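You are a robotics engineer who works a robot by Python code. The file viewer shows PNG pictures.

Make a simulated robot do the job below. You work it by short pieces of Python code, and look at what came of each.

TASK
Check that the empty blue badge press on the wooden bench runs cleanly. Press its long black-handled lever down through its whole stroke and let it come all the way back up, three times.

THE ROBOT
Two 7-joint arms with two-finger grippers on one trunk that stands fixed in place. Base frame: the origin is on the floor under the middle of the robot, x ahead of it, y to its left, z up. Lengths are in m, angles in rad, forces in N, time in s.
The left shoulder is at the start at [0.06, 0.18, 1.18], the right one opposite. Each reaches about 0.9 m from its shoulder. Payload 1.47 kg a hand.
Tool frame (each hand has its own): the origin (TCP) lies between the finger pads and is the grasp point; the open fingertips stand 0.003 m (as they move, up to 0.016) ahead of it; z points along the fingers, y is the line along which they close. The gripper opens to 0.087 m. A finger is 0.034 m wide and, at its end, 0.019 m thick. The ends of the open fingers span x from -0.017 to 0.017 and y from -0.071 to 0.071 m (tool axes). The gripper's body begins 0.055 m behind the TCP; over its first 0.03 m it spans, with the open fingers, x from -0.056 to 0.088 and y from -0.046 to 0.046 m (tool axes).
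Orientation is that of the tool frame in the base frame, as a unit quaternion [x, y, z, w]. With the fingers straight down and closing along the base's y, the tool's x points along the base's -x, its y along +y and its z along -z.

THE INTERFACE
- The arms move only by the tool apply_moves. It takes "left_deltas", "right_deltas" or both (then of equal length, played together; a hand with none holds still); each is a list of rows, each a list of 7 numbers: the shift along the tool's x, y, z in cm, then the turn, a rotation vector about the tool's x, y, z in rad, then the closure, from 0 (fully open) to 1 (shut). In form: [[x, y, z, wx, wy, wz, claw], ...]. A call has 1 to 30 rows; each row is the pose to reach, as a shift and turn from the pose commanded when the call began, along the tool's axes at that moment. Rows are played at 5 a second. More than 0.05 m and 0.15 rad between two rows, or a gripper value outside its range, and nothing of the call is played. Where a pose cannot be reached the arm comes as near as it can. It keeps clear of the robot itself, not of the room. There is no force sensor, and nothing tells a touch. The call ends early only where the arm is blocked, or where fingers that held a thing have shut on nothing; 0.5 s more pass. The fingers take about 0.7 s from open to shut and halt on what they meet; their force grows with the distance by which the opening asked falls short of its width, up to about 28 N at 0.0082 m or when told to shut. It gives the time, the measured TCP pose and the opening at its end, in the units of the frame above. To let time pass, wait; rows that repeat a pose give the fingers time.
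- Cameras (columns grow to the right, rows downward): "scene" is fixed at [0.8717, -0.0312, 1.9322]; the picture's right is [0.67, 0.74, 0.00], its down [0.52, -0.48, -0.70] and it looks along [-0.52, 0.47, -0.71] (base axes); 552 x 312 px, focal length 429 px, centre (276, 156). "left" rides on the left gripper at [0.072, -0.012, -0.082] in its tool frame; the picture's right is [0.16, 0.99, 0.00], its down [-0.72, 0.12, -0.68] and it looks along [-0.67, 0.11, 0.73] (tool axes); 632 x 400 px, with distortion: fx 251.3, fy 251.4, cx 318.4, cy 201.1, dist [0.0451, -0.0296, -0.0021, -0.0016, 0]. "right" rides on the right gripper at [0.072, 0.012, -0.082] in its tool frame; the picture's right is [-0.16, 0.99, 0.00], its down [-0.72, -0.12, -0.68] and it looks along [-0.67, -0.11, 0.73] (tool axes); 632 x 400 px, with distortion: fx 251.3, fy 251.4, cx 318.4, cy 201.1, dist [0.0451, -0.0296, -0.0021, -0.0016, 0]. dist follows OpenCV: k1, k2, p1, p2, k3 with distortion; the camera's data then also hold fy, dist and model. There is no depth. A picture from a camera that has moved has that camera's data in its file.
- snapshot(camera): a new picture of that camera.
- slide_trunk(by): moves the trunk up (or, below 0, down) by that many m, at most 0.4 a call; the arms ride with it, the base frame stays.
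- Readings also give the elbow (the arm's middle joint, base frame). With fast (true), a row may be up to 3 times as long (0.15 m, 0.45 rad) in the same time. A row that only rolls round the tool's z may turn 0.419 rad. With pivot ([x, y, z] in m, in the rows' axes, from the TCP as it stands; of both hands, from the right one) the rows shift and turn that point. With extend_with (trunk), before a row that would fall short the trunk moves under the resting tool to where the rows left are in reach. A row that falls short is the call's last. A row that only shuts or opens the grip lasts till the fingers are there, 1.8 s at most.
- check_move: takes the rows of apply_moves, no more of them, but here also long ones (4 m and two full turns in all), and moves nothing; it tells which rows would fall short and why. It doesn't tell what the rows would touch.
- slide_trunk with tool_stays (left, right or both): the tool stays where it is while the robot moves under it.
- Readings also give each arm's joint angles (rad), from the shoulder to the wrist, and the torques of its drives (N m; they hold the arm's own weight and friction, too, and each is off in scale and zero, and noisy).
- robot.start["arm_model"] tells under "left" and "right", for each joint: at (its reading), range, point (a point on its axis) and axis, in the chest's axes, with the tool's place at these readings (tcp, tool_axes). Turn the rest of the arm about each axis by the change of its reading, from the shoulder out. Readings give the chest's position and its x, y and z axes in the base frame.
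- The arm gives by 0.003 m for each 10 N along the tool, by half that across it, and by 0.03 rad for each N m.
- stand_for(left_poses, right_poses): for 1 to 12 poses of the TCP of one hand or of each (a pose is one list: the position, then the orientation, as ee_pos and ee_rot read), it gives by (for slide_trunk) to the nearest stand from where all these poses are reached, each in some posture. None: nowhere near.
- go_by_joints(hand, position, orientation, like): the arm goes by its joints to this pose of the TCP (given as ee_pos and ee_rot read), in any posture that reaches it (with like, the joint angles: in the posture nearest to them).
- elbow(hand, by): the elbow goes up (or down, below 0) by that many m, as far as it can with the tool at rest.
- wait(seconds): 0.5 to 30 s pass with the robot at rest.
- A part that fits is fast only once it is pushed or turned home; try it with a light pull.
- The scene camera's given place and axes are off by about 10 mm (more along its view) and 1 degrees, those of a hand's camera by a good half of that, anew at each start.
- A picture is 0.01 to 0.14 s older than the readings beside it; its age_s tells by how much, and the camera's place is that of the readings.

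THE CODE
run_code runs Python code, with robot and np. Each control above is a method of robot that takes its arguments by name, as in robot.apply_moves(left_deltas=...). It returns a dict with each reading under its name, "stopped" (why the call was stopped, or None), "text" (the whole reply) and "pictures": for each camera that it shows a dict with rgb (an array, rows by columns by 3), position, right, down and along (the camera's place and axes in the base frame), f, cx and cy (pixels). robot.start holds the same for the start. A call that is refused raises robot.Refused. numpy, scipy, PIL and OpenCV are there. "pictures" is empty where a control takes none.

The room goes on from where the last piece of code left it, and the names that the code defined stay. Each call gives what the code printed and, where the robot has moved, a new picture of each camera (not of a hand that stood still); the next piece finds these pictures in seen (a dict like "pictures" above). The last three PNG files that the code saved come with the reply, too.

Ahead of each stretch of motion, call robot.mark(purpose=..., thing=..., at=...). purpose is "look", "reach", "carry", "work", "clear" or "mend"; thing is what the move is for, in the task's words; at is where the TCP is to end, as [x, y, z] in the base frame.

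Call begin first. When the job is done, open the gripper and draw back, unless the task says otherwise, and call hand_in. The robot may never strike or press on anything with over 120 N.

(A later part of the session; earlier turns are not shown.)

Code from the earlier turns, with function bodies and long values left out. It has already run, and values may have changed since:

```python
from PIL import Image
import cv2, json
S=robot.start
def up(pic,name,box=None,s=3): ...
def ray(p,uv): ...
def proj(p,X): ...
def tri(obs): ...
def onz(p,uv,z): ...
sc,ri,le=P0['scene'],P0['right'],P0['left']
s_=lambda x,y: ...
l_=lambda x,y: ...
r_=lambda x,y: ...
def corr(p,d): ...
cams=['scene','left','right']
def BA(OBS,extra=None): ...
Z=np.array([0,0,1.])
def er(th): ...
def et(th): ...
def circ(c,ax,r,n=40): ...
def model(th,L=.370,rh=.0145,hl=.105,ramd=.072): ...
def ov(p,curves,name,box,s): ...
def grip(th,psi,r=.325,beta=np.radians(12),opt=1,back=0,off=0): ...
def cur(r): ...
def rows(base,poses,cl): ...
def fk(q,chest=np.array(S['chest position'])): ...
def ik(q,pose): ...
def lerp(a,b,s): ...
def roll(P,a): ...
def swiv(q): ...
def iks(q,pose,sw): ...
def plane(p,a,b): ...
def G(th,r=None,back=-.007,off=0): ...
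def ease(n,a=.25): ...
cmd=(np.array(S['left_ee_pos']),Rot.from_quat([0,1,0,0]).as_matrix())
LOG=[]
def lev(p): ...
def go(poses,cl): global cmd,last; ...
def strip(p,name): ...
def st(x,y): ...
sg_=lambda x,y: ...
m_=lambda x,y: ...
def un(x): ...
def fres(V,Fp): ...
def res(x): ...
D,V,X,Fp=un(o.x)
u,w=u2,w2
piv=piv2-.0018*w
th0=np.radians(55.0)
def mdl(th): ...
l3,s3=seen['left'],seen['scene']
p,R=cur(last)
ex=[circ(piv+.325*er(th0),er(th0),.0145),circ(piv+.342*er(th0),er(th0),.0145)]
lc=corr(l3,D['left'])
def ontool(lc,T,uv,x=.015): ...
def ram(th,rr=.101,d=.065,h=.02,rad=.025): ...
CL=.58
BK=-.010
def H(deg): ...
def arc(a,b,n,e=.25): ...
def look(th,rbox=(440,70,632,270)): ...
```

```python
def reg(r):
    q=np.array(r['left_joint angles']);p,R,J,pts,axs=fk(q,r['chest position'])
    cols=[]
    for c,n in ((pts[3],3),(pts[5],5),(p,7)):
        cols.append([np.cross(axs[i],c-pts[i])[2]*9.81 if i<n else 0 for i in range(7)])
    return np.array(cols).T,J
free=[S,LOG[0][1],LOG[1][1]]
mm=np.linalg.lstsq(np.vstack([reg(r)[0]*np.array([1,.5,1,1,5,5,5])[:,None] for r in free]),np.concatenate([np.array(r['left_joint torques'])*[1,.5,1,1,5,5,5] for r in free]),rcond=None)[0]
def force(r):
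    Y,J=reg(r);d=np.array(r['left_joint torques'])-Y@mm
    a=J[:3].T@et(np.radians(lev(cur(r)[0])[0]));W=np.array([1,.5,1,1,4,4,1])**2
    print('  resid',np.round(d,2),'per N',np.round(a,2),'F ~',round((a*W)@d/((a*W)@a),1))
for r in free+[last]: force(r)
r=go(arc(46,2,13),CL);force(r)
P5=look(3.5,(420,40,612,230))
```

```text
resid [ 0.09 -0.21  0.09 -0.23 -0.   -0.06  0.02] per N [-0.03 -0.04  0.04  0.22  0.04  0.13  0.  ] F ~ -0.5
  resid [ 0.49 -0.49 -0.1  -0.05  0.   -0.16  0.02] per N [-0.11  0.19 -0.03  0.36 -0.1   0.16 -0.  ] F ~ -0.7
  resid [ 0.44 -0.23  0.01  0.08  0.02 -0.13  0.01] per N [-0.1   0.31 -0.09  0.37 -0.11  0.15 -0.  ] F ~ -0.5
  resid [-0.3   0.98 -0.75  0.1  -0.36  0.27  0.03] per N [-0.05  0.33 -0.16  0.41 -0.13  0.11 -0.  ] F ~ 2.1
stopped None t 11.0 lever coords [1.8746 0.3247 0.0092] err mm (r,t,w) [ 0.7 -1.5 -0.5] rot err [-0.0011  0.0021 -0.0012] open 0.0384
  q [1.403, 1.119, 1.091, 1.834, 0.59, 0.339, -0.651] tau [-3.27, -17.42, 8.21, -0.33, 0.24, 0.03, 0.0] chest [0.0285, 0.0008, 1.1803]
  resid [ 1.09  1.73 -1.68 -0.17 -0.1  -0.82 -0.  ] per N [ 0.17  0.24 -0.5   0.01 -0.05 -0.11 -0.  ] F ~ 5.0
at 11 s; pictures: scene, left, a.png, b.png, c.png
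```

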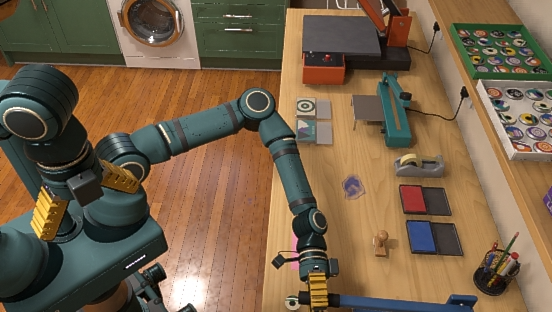

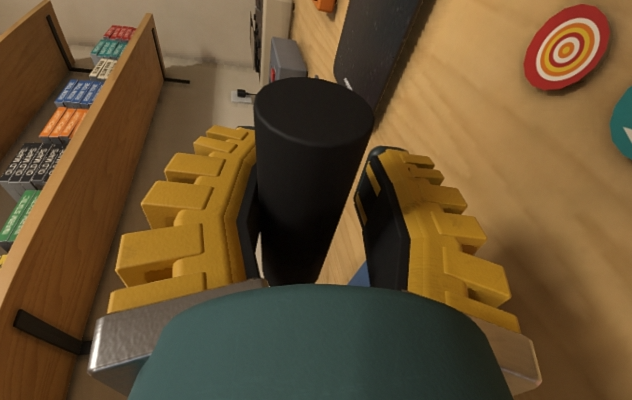

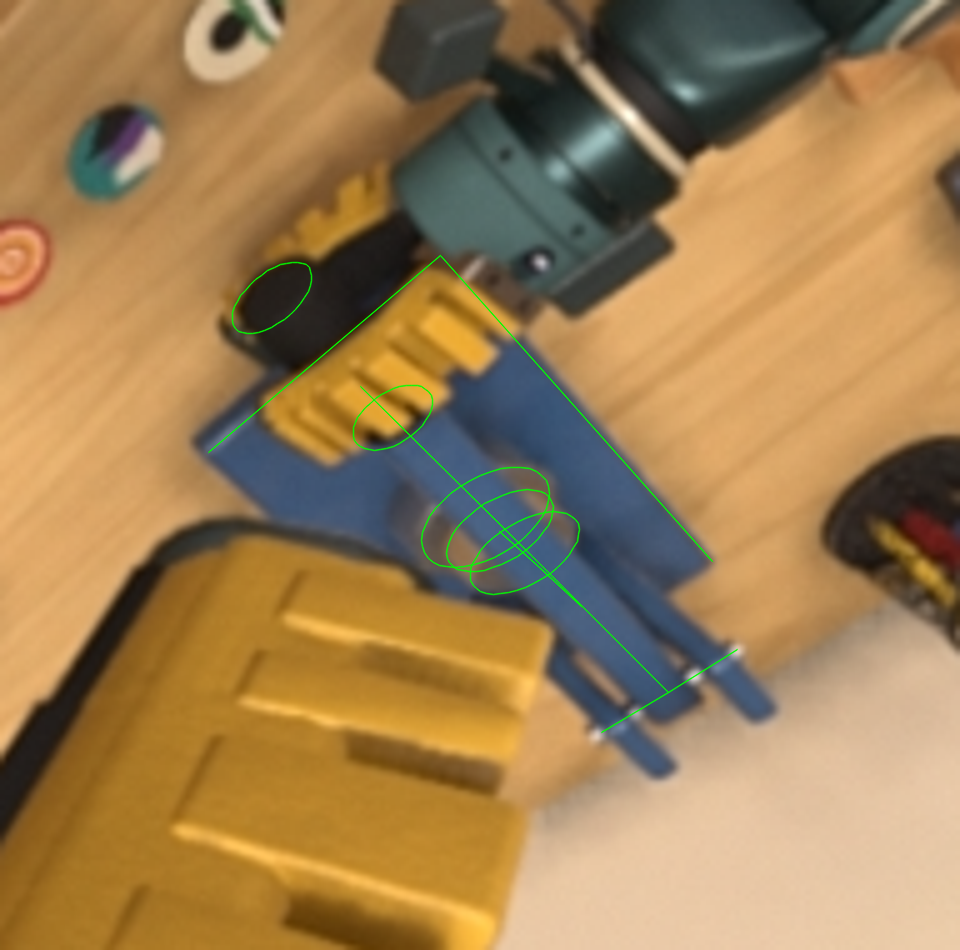

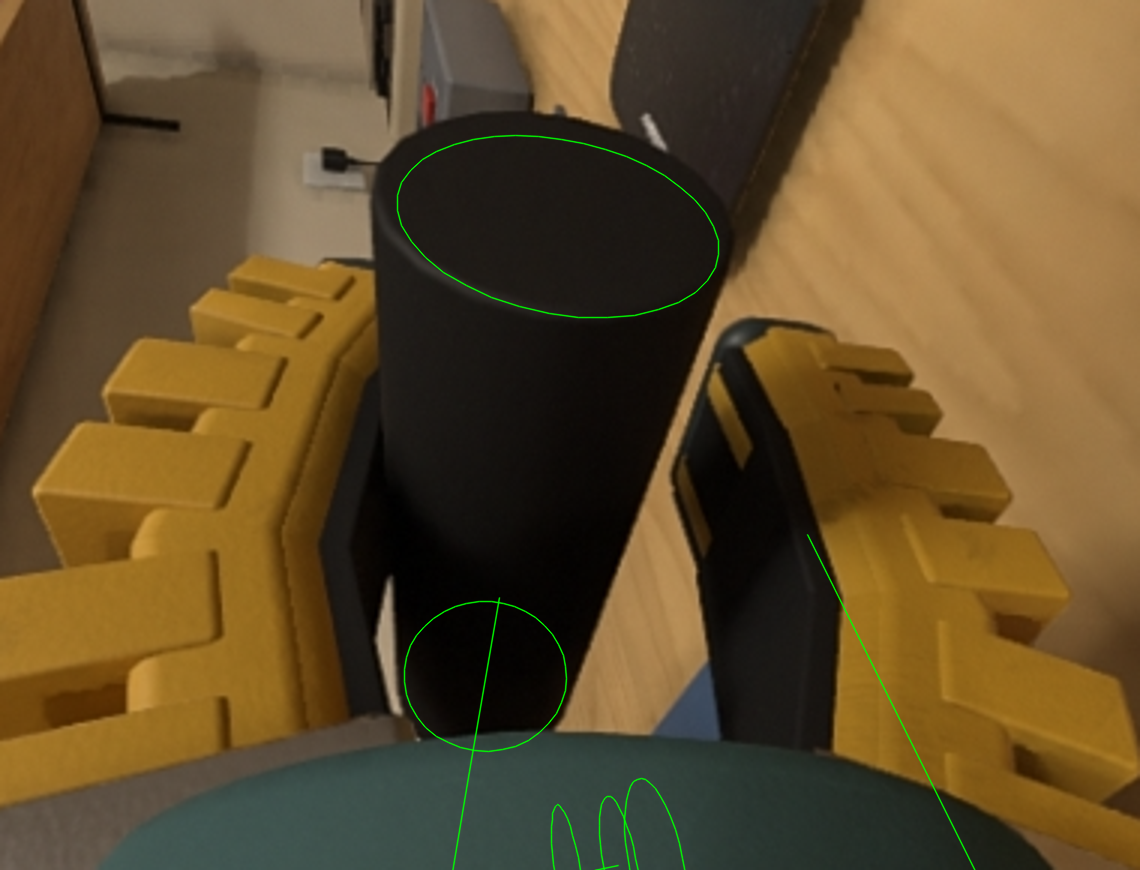

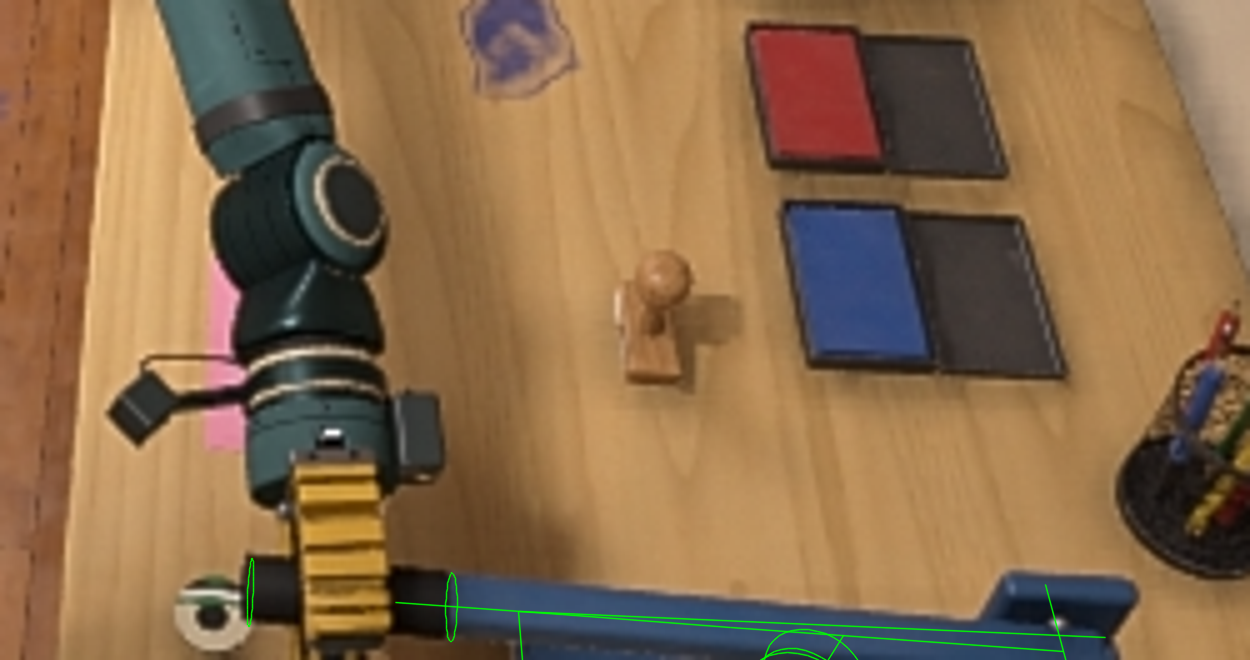

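```python
r=go(arc(2,-2.3,4),CL);force(r)
P6=look(-.8,(420,40,612,230))
```

```text
stopped None t 12.1 lever coords [-2.1883  0.3242  0.0098] err mm (r,t,w) [ 0.2 -2.9  0.1] rot err [ 0.0023  0.0003 -0.0007] open 0.0384
  q [1.412, 1.197, 1.098, 1.817, 0.541, 0.311, -0.742] tau [-3.17, -17.55, 7.71, 0.33, 0.05, 0.29, -0.03] chest [0.0289, 0.001, 1.1803]
  resid [ 1.18  1.49 -2.27 -0.12 -0.26 -0.58 -0.03] per N [ 0.19  0.22 -0.5  -0.06 -0.04 -0.13 -0.  ] F ~ 4.8
at 12 s; pictures: scene, left, a.png, b.png, c.png
```

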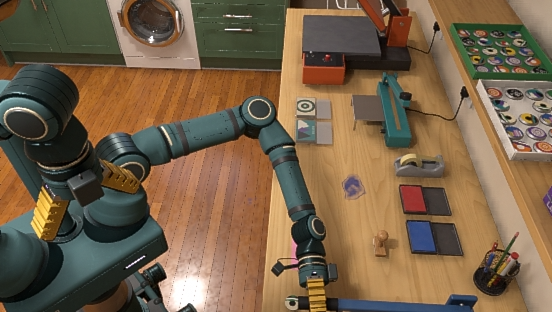

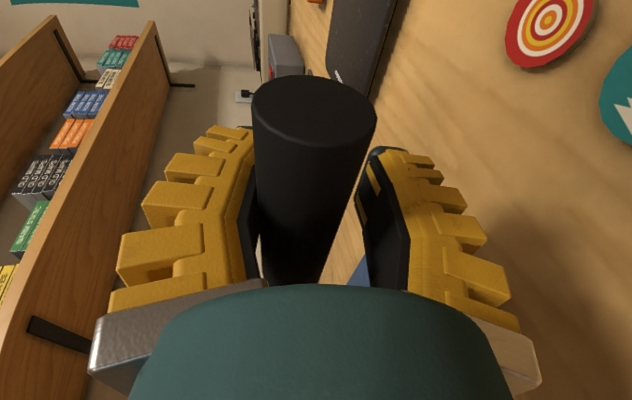

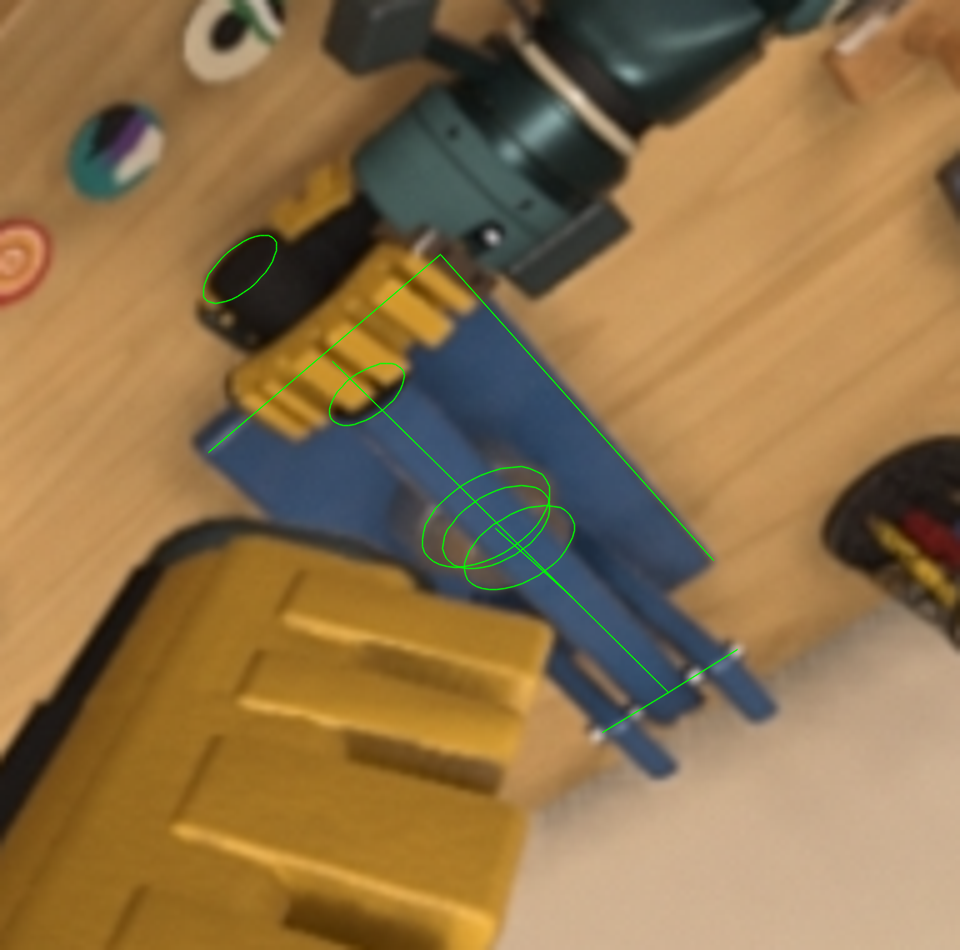

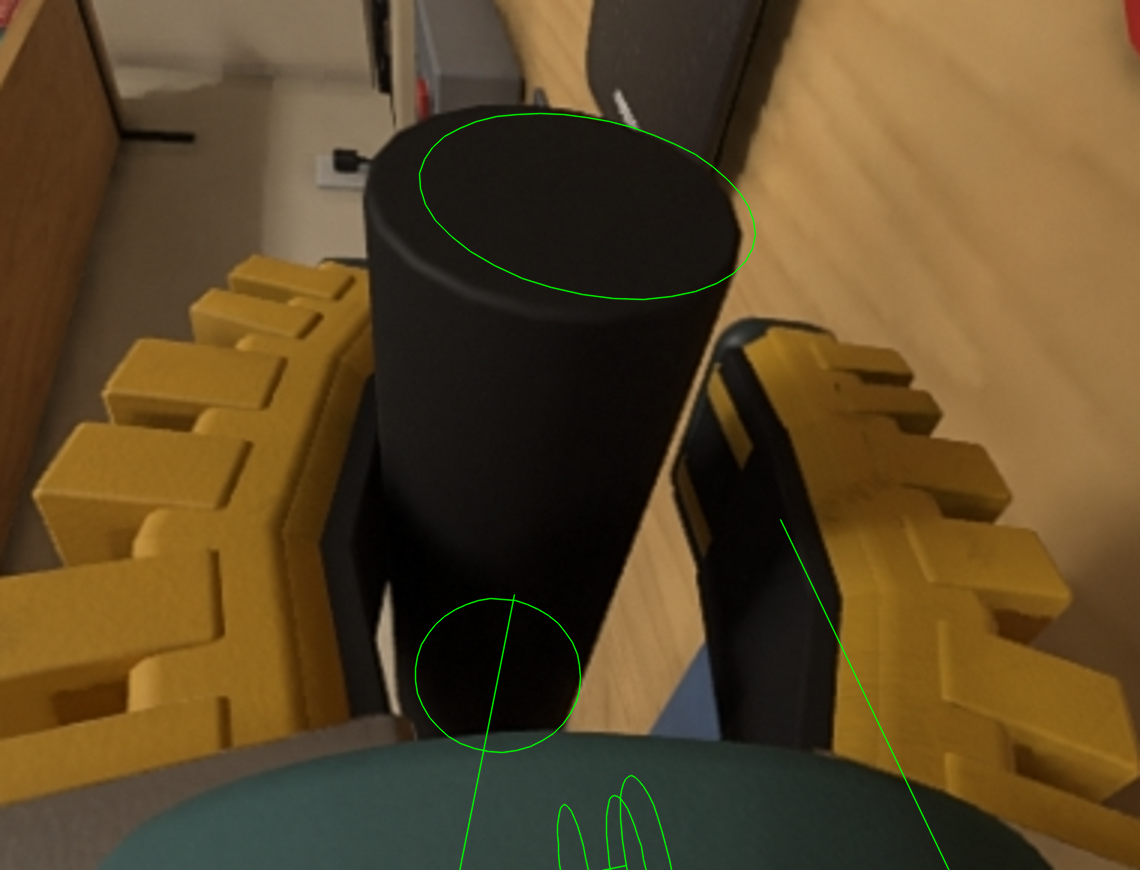

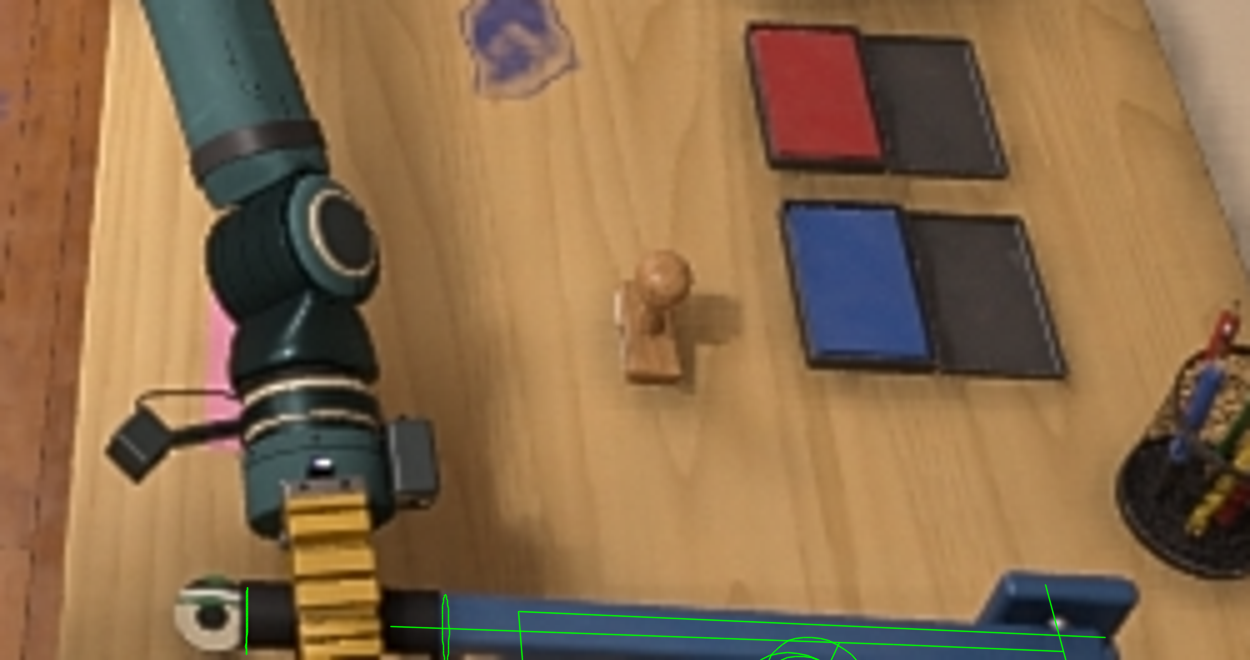

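```python
r=go(arc(-2.3,-4.7,2),CL);force(r)
```

```text
stopped None t 13.1 lever coords [-3.0641  0.3232  0.0123] err mm (r,t,w) [ -0.5 -11.5   2.6] rot err [ 0.0047  0.0127 -0.0015] open 0.0426
  q [1.407, 1.216, 1.094, 1.796, 0.518, 0.321, -0.771] tau [1.29, -11.19, -5.64, 1.01, -1.37, -2.27, -0.26] chest [0.028, -0.0009, 1.1814]
  resid [  5.68   7.94 -15.64   0.47  -1.7   -3.13  -0.26] per N [ 0.19  0.23 -0.5  -0.07 -0.04 -0.13 -0.  ] F ~ 28.4
at 13 s; pictures: scene, left
```

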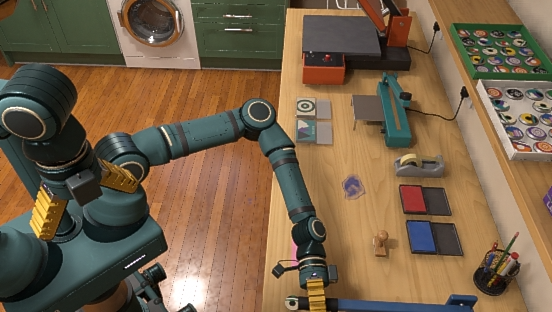

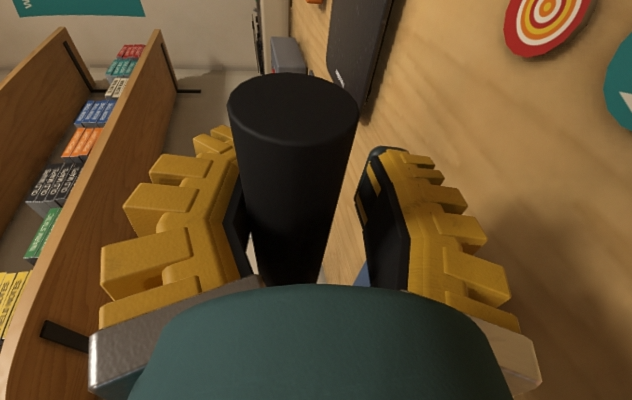

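```python
P7={c:robot.snapshot(camera=c)['pictures'][c] for c in cams}
def side(ps,box,s,name,vert=False):
    ims=[np.array(Image.fromarray(p['rgb']).crop(box).resize(((box[2]-box[0])*s,(box[3]-box[1])*s),Image.BICUBIC)) for p in ps]
    Image.fromarray(np.concatenate(ims,0 if vert else 1)).save(name)
side([P5['right'],P6['right'],P7['right']],(490,110,580,200),5,'a.png')
side([P5['scene'],P6['scene'],P7['scene']],(280,280,490,312),6,'b.png',True)
for P,uv in ((P5,(314,113)),(P6,(314,112)),(P7,(293.5,108.5))):
    o,v=ray(corr(P['left'],D['left']),uv);c=o+v*((piv-o)@w)/(v@w);print(lev(c))
o,v=ray(corr(l3,D['left']),(351,104));c=o+v*((piv-o)@w)/(v@w);print('top',lev(c))
for P in (P5,P6,P7):
    a=P['scene']['rgb'].astype(float);b=(a[...,0]-a[...,2])[290:305,343:375].mean(1);print('edge row',290+((b-b[-2:].mean())/(b[:3].mean()-b[-2:].mean())).sum())
```

```text
(np.float64(3.6350328435409747), np.float64(0.36459793388246536), np.float64(5.926614272334001e-17))
(np.float64(-0.302000583368466), np.float64(0.362870959785832), np.float64(5.826848628515138e-18))
(np.float64(-0.3872534077696643), np.float64(0.365456032621484), np.float64(1.9153675556617843e-17))
top (np.float64(55.00541463595389), np.float64(0.3654012722842003), np.float64(-1.0612679724075092e-18))
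edge row 296.2257774985415
edge row 299.7148617750987
edge row 299.93254693470675
at 15 s; pictures: a.png, b.png
```

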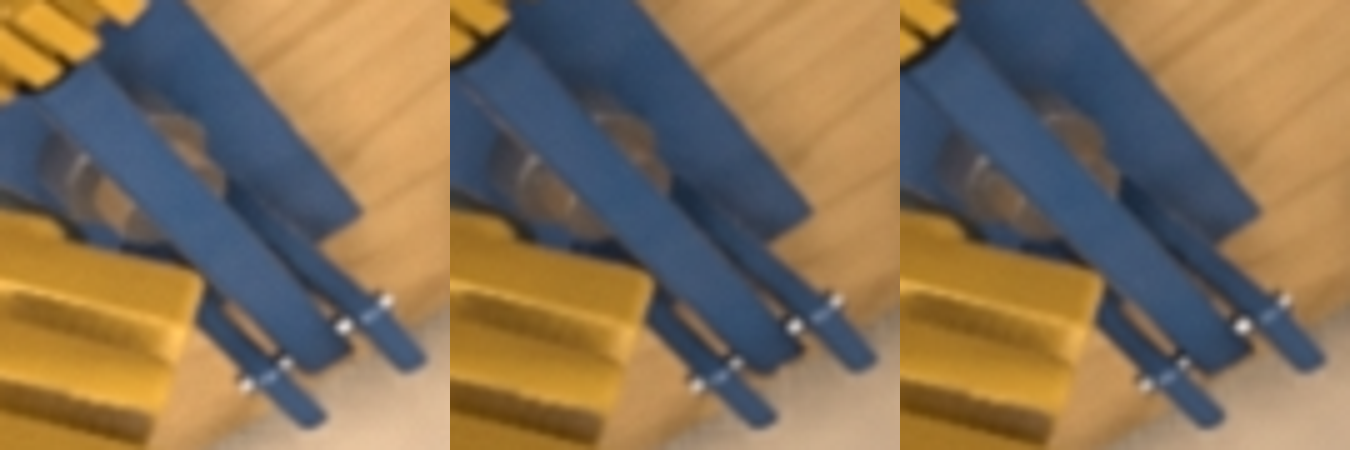

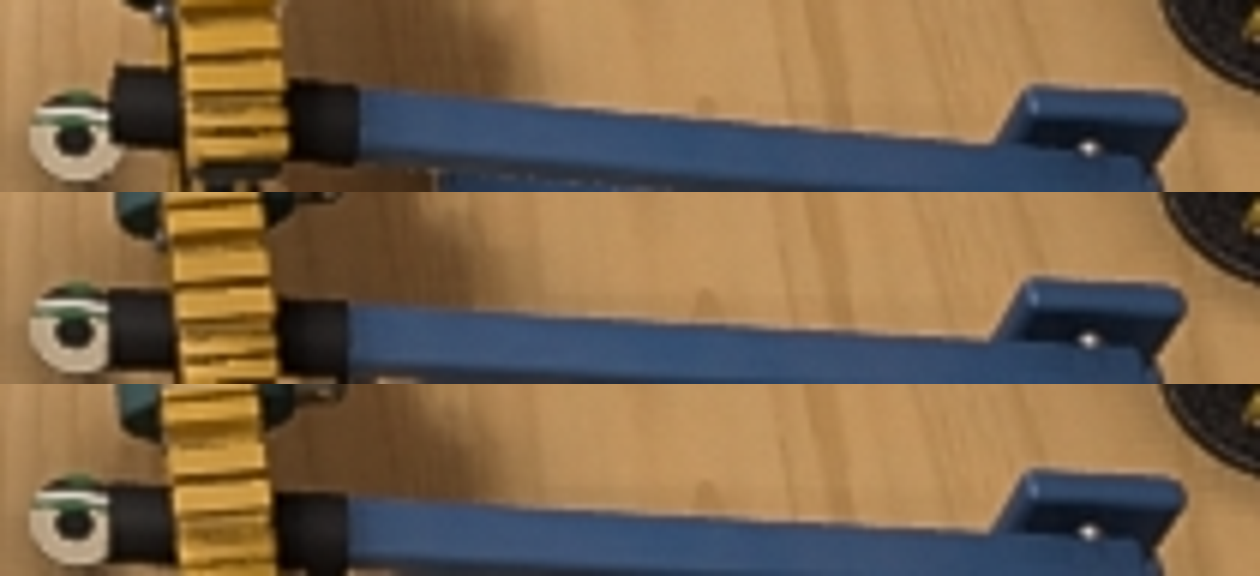

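```python
TOP=54.8
robot.mark(purpose='work',thing='black-handled lever of the badge press: let it come back up (first stroke)',at=H(TOP)[0].tolist())
r=go(arc(-4.7,TOP,16),CL);force(r)
def topcheck():
    P={c:robot.snapshot(camera=c)['pictures'][c] for c in cams}
    side([sc,P['scene']],(370,200,490,312),5,'a.png')
    ov(corr(P['left'],D['left']),mdl(th0)[:2],'b.png',(130,40,510,330),3)
    f=lambda p:cv2.cvtColor(p['rgb'][258:311,410:470],cv2.COLOR_RGB2GRAY).astype(np.float32)
    print('lever shift px vs start',cv2.findTransformECC(f(sc),f(P['scene']),np.eye(2,3,dtype=np.float32),cv2.MOTION_TRANSLATION))
topcheck()
```

```text
stopped None t 18.8 lever coords [54.4995  0.3247  0.01  ] err mm (r,t,w) [ 0.7 -0.6  0.3] rot err [-0.005  -0.0023  0.0031] open 0.0381
  q [0.862, 0.796, 0.667, 0.913, 0.597, 1.213, 0.918] tau [-6.01, -24.05, 5.98, -5.96, 1.28, 0.11, 0.01] chest [0.0291, -0.0004, 1.1804]
  resid [ 0.56  0.58 -0.47 -0.38  0.02  0.03  0.01] per N [-0.1   0.31 -0.09  0.37 -0.11  0.15 -0.  ] F ~ -0.1
lever shift px vs start (0.9920701869261832, array([[ 1.    ,  0.    , -0.0168],
       [ 0.    ,  1.    , -0.0478]], dtype=float32))
at 19 s; pictures: scene, left, a.png, b.png
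```

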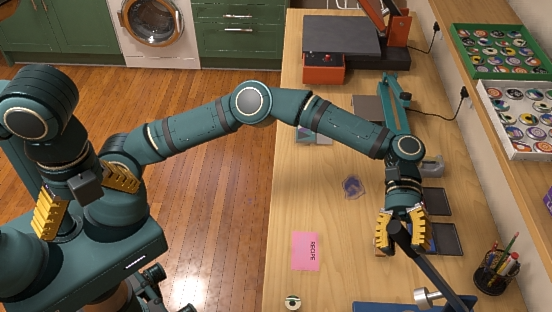

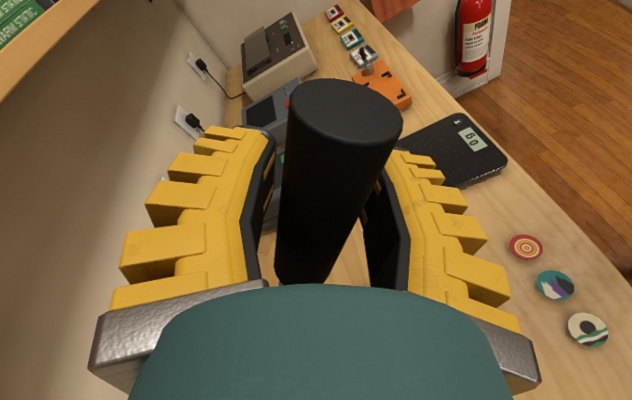

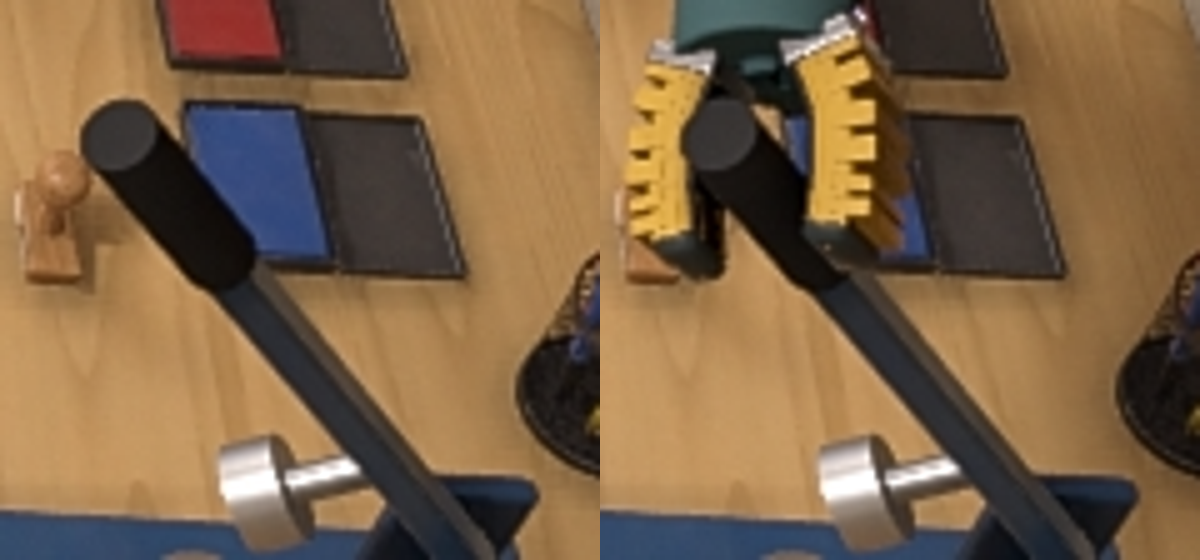

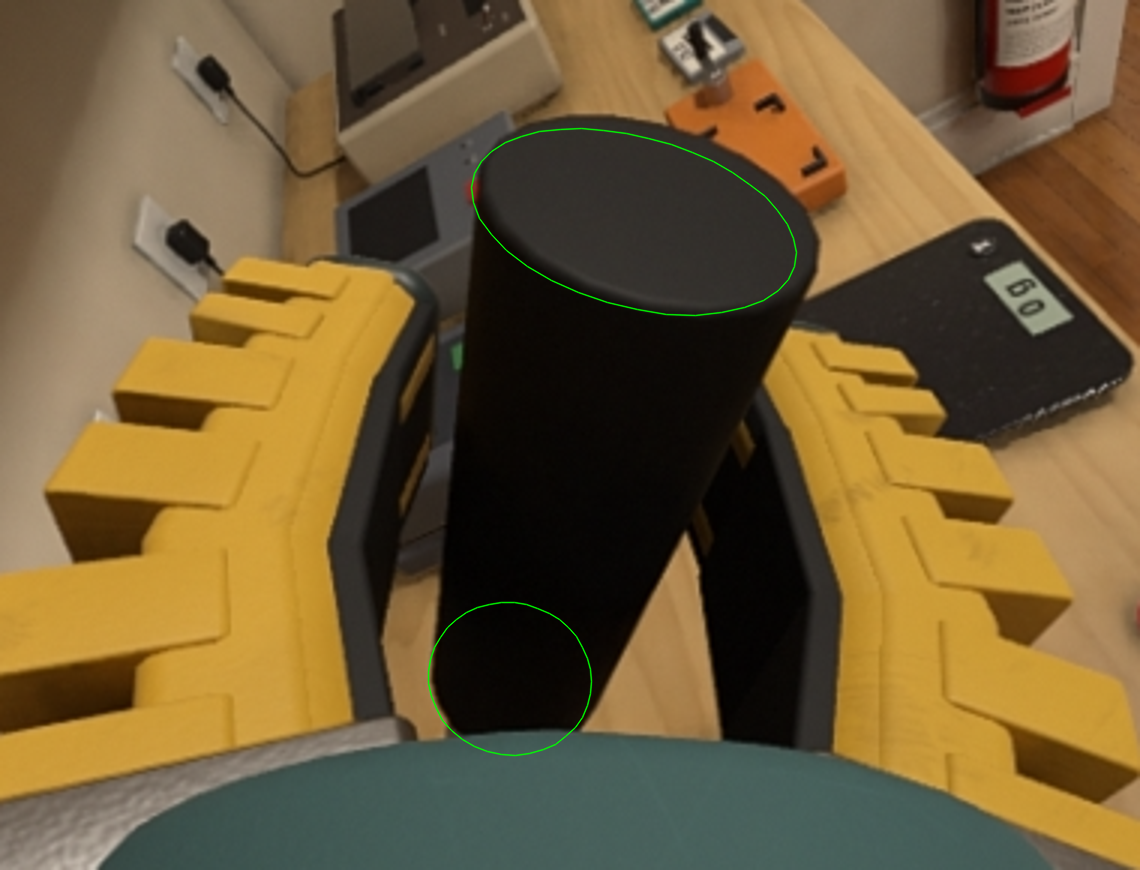

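```python
BOT=-3.8
def stroke(nm):
    robot.mark(purpose='work',thing=f'black-handled lever of the badge press: {nm} stroke down',at=H(BOT)[0].tolist())
    r=go(arc(TOP,BOT,16,.3),CL);force(r)
    s=robot.snapshot(camera='scene')['pictures']['scene']
    a=s['rgb'].astype(float);b=(a[...,0]-a[...,2])[290:305,343:375].mean(1);e=290+((b-b[-2:].mean())/(b[:3].mean()-b[-2:].mean())).sum();print('edge row',e)
    ok=r['stopped'] is None and r['left_gripper_width']>.0392 and e>299.5
    if ok:
        robot.mark(purpose='work',thing=f'black-handled lever of the badge press: let it come back up ({nm} stroke)',at=H(TOP)[0].tolist())
        r=go(arc(BOT,TOP,16),CL);force(r);topcheck()
    side([P7['scene'],s],(280,270,490,312),6,'c.png',True)
    return ok
print(stroke('second'))
```

```text
stopped None t 22.4 lever coords [-2.7029  0.324   0.0123] err mm (r,t,w) [ 0.1 -8.5  2.6] rot err [-0.0009  0.0024  0.0021] open 0.0411
  q [1.405, 1.199, 1.087, 1.808, 0.569, 0.314, -0.796] tau [-1.68, -13.38, 0.88, 0.49, -0.86, -0.99, -0.23] chest [0.0286, -0.0006, 1.1799]
  resid [ 2.71  5.74 -9.09  0.05 -1.17 -1.89 -0.23] per N [ 0.19  0.23 -0.5  -0.07 -0.04 -0.13 -0.  ] F ~ 16.7
edge row 299.9087518647439
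stopped None t 26.1 lever coords [54.2695  0.3247  0.0074] err mm (r,t,w) [ 0.8  0.8 -2.3] rot err [-0.0038  0.0014 -0.0015] open 0.0379
  q [0.866, 0.787, 0.654, 0.925, 0.616, 1.215, 0.909] tau [-6.19, -24.96, 6.54, -5.59, 1.3, -0.07, -0.04] chest [0.0297, 0.0007, 1.1797]
  resid [ 0.33 -0.39  0.13  0.05  0.04 -0.17 -0.04] per N [-0.1   0.31 -0.09  0.37 -0.11  0.15 -0.  ] F ~ -0.7
lever shift px vs start (0.9910157729512091, array([[ 1.    ,  0.    , -0.0086],
       [ 0.    ,  1.    , -0.0384]], dtype=float32))
True
at 26 s; pictures: scene, a.png, b.png, c.png
```

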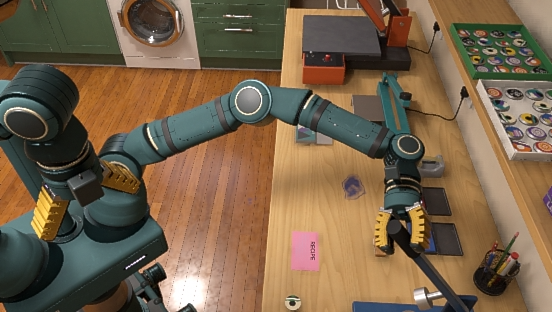

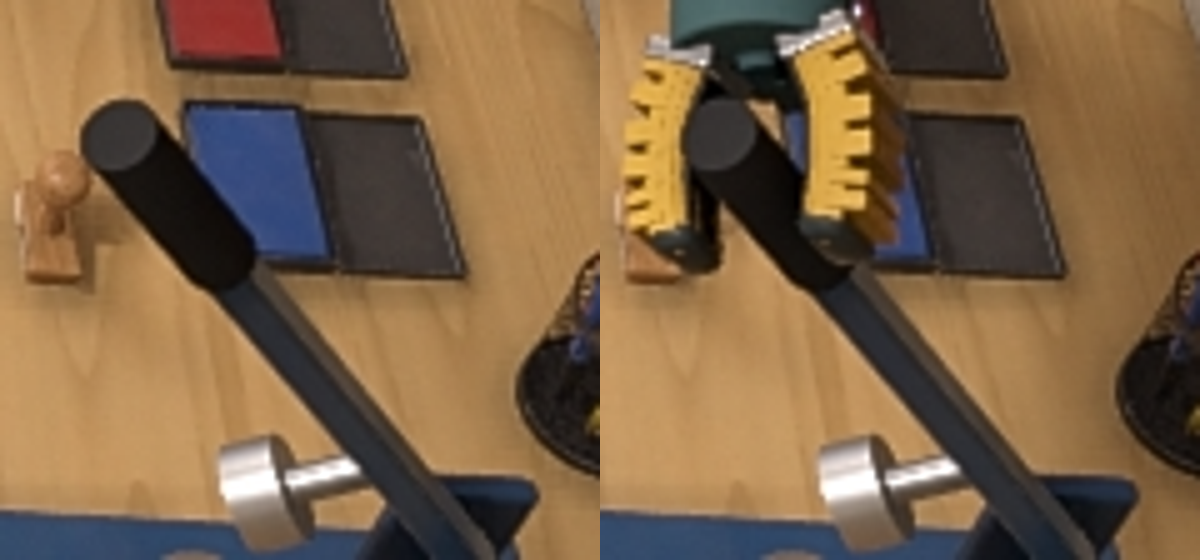

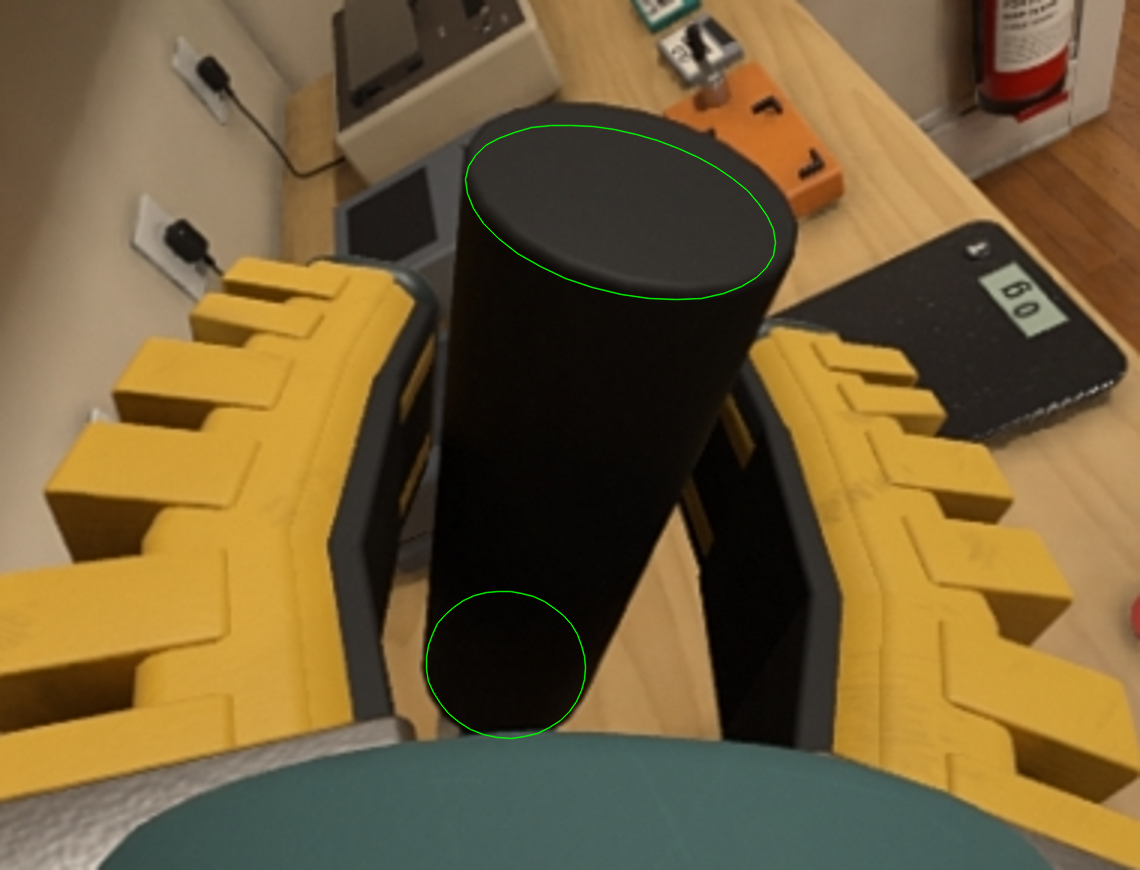

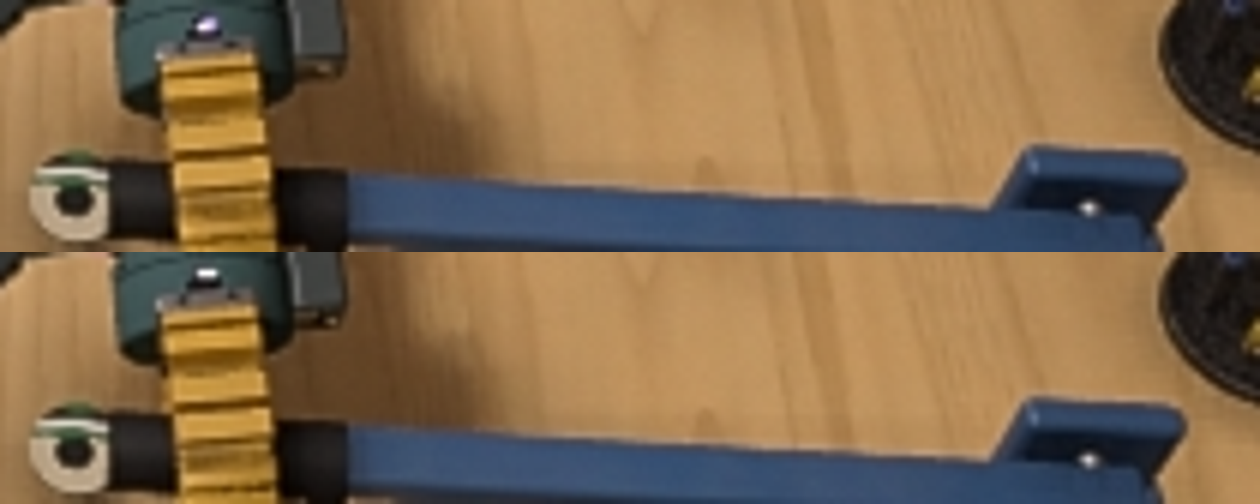

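```python
print(stroke('third'))
```

```text
stopped None t 29.5 lever coords [-2.7431  0.3234  0.0123] err mm (r,t,w) [-0.4 -8.2  2.6] rot err [-0.0042  0.0035 -0.0009] open 0.0418
  q [1.401, 1.194, 1.08, 1.808, 0.586, 0.316, -0.806] tau [-0.08, -14.12, 0.03, 0.67, -0.81, -1.24, -0.26] chest [0.0292, -0.0009, 1.1781]
  resid [ 4.32  5.02 -9.91  0.27 -1.12 -2.15 -0.26] per N [ 0.19  0.23 -0.5  -0.06 -0.04 -0.13 -0.  ] F ~ 18.5
edge row 299.89978907316265
stopped None t 33.0 lever coords [54.5617  0.322   0.0084] err mm (r,t,w) [-2.  -0.9 -1.3] rot err [-0.0009 -0.0042 -0.0025] open 0.038
  q [0.855, 0.794, 0.642, 0.902, 0.616, 1.222, 0.918] tau [-6.59, -24.49, 6.1, -5.64, 1.14, -0.02, 0.02] chest [0.0303, -0.0013, 1.1792]
  resid [-0.02  0.2  -0.21  0.03 -0.12 -0.11  0.02] per N [-0.1   0.31 -0.08  0.37 -0.11  0.15 -0.  ] F ~ -0.0
lever shift px vs start (0.9920807463481819, array([[ 1.    ,  0.    , -0.0055],
       [ 0.    ,  1.    , -0.0326]], dtype=float32))
True
at 33 s; pictures: scene, a.png, b.png, c.png
```

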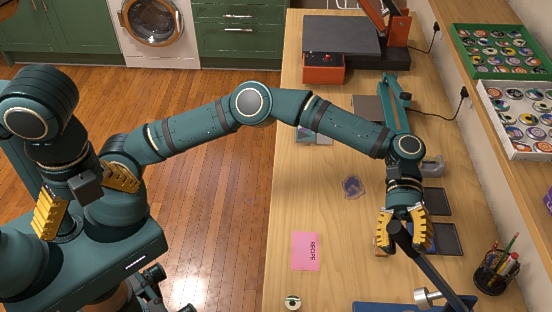

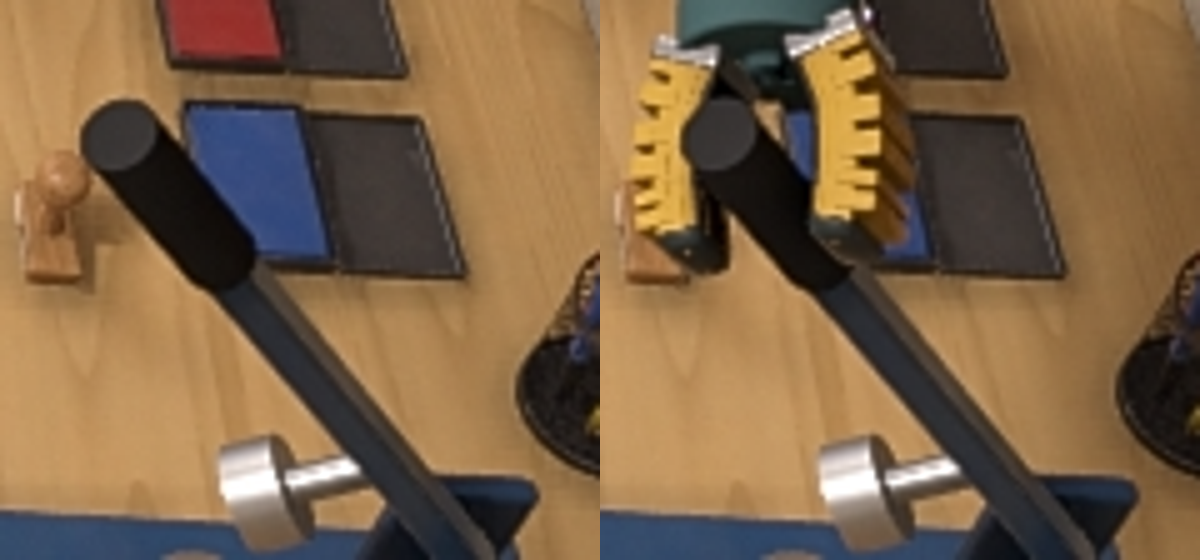

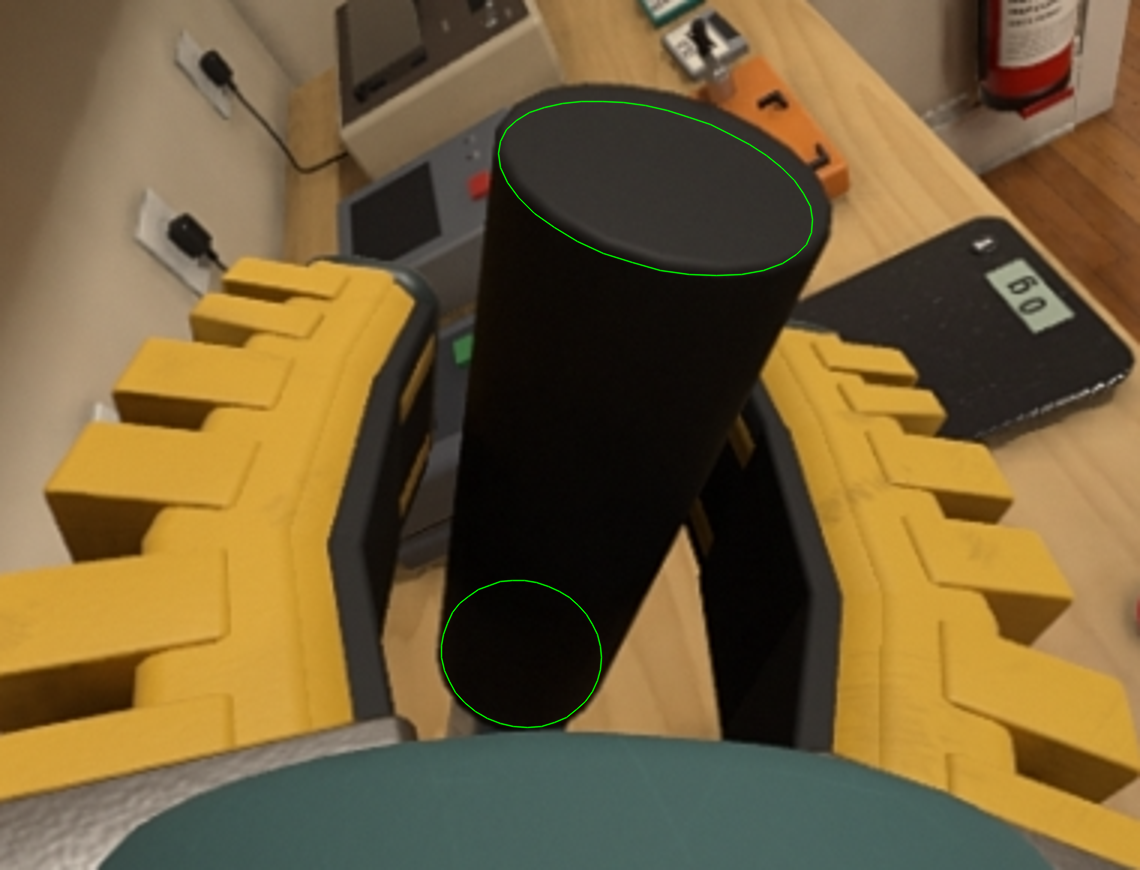

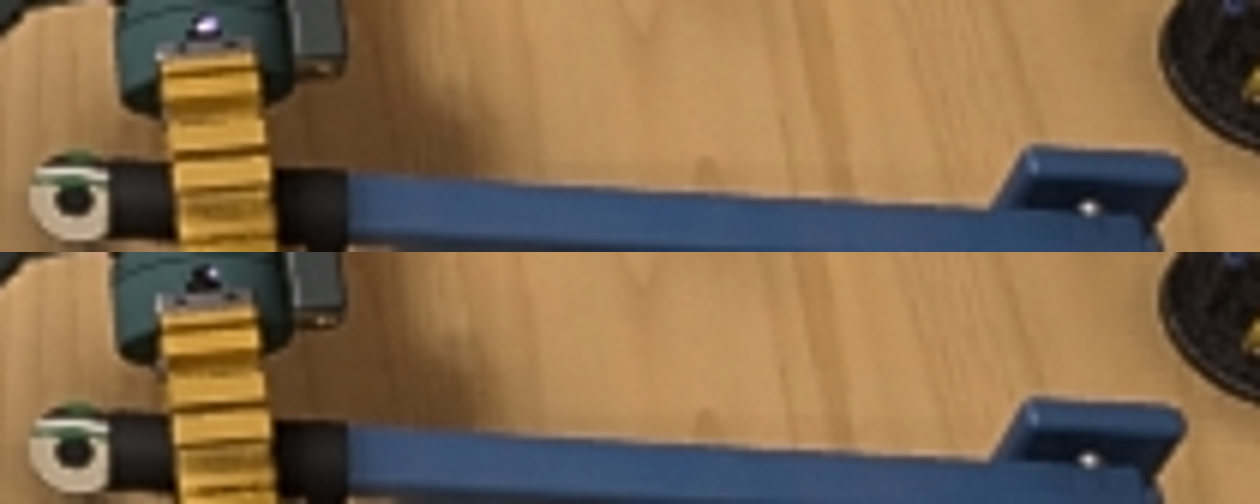

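```python
a,Rk=cmd
b=a+.12*er(th0)-.04*Rk[:,2]
c=a+.19*er(th0)-.09*Rk[:,2]+.09*et(th0)
A=[((1-s)**2*a+2*s*(1-s)*b+s*s*c,Rk) for s in np.r_[0,ease(11,.4)]]
ck=robot.check_move(left_deltas=rows(cmd,A,0))['text'];print(c,ck)
if ck.startswith('every row'):
    robot.mark(purpose='clear',thing='black-handled lever of the badge press',at=c.tolist())
    r=go(A,0)
    PF={k:robot.snapshot(camera=k)['pictures'][k] for k in ('scene','right')}
    side([sc,PF['scene']],(250,0,552,312),2,'a.png');side([ri,PF['right']],(280,0,632,300),2,'b.png')
```

```text
[0.5041 0.3699 1.3945] every row is in reach
stopped None t 36.4 lever coords [47.1432  0.5296 -0.0799] err mm (r,t,w) [ 1.3 -1.  -2.4] rot err [-0.0009 -0.0042 -0.0025] open 0.0873
  q [1.351, 0.086, 0.791, 1.63, 1.038, 1.339, 0.728] tau [-3.62, -13.28, 3.42, -7.7, 1.1, 0.3, 0.02] chest [0.0303, -0.0013, 1.1793]
at 36 s; pictures: scene, left, a.png, b.png
```

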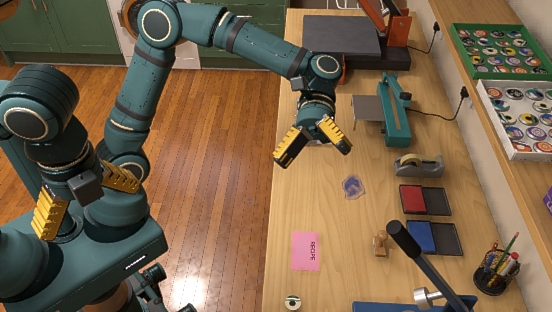

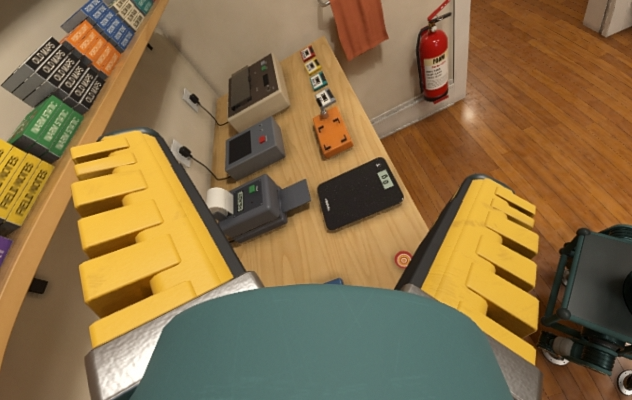

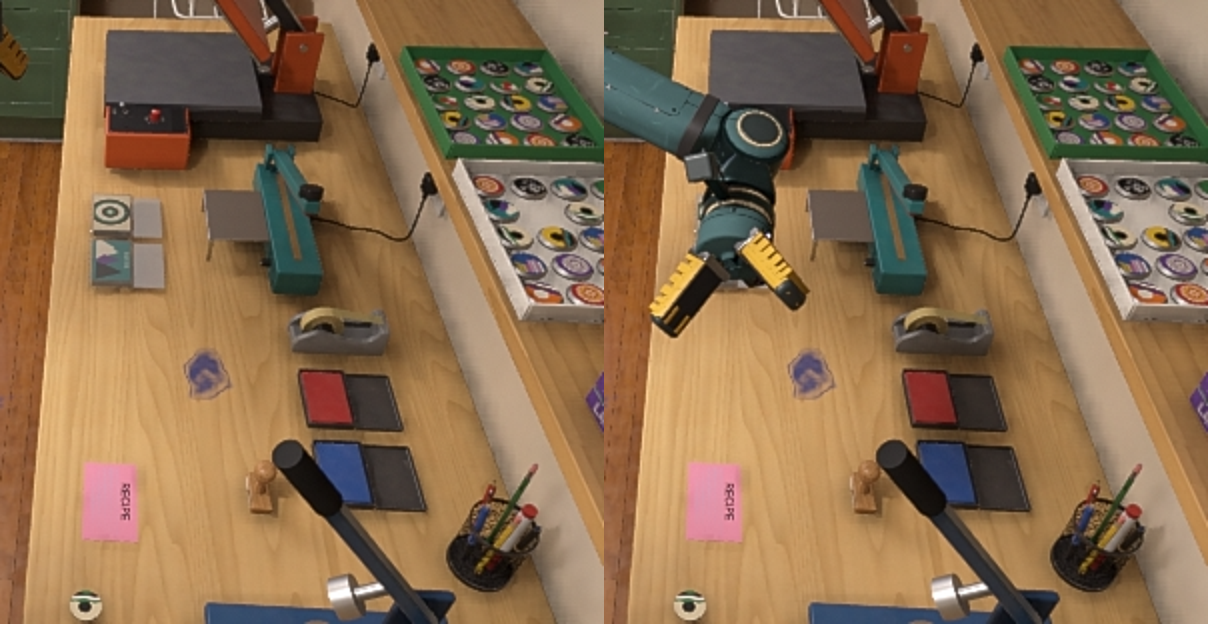

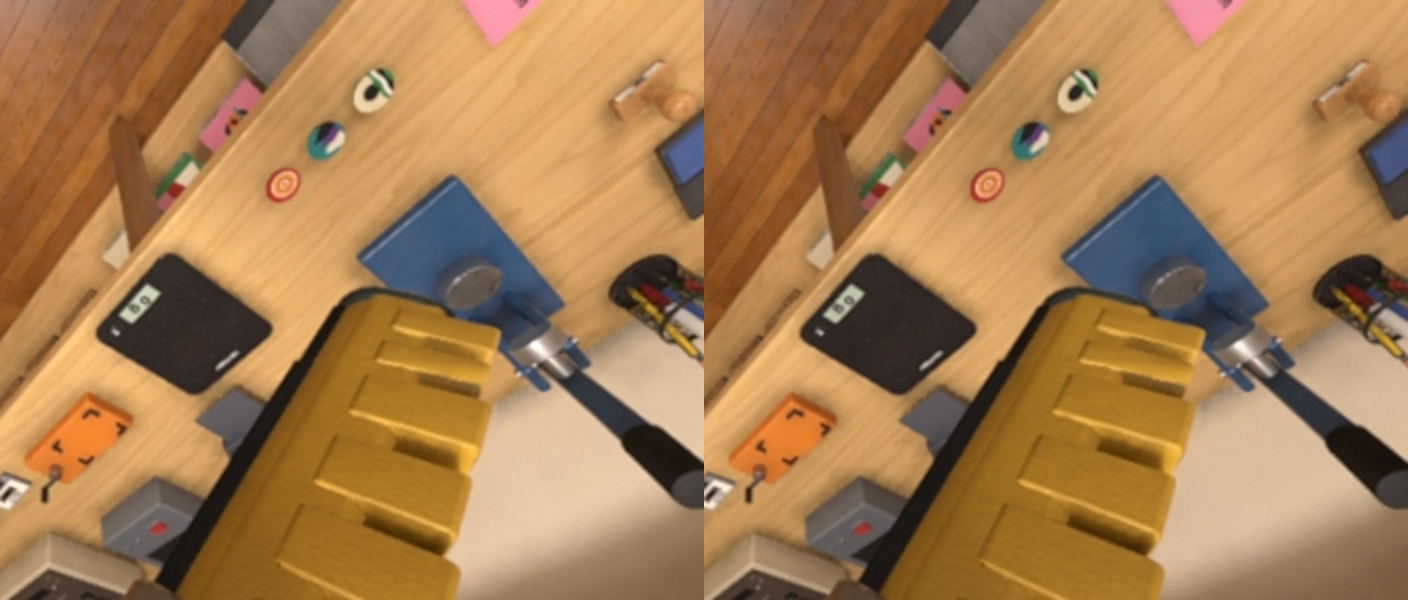

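Request:
hand_in()

```text
Handed in.
```

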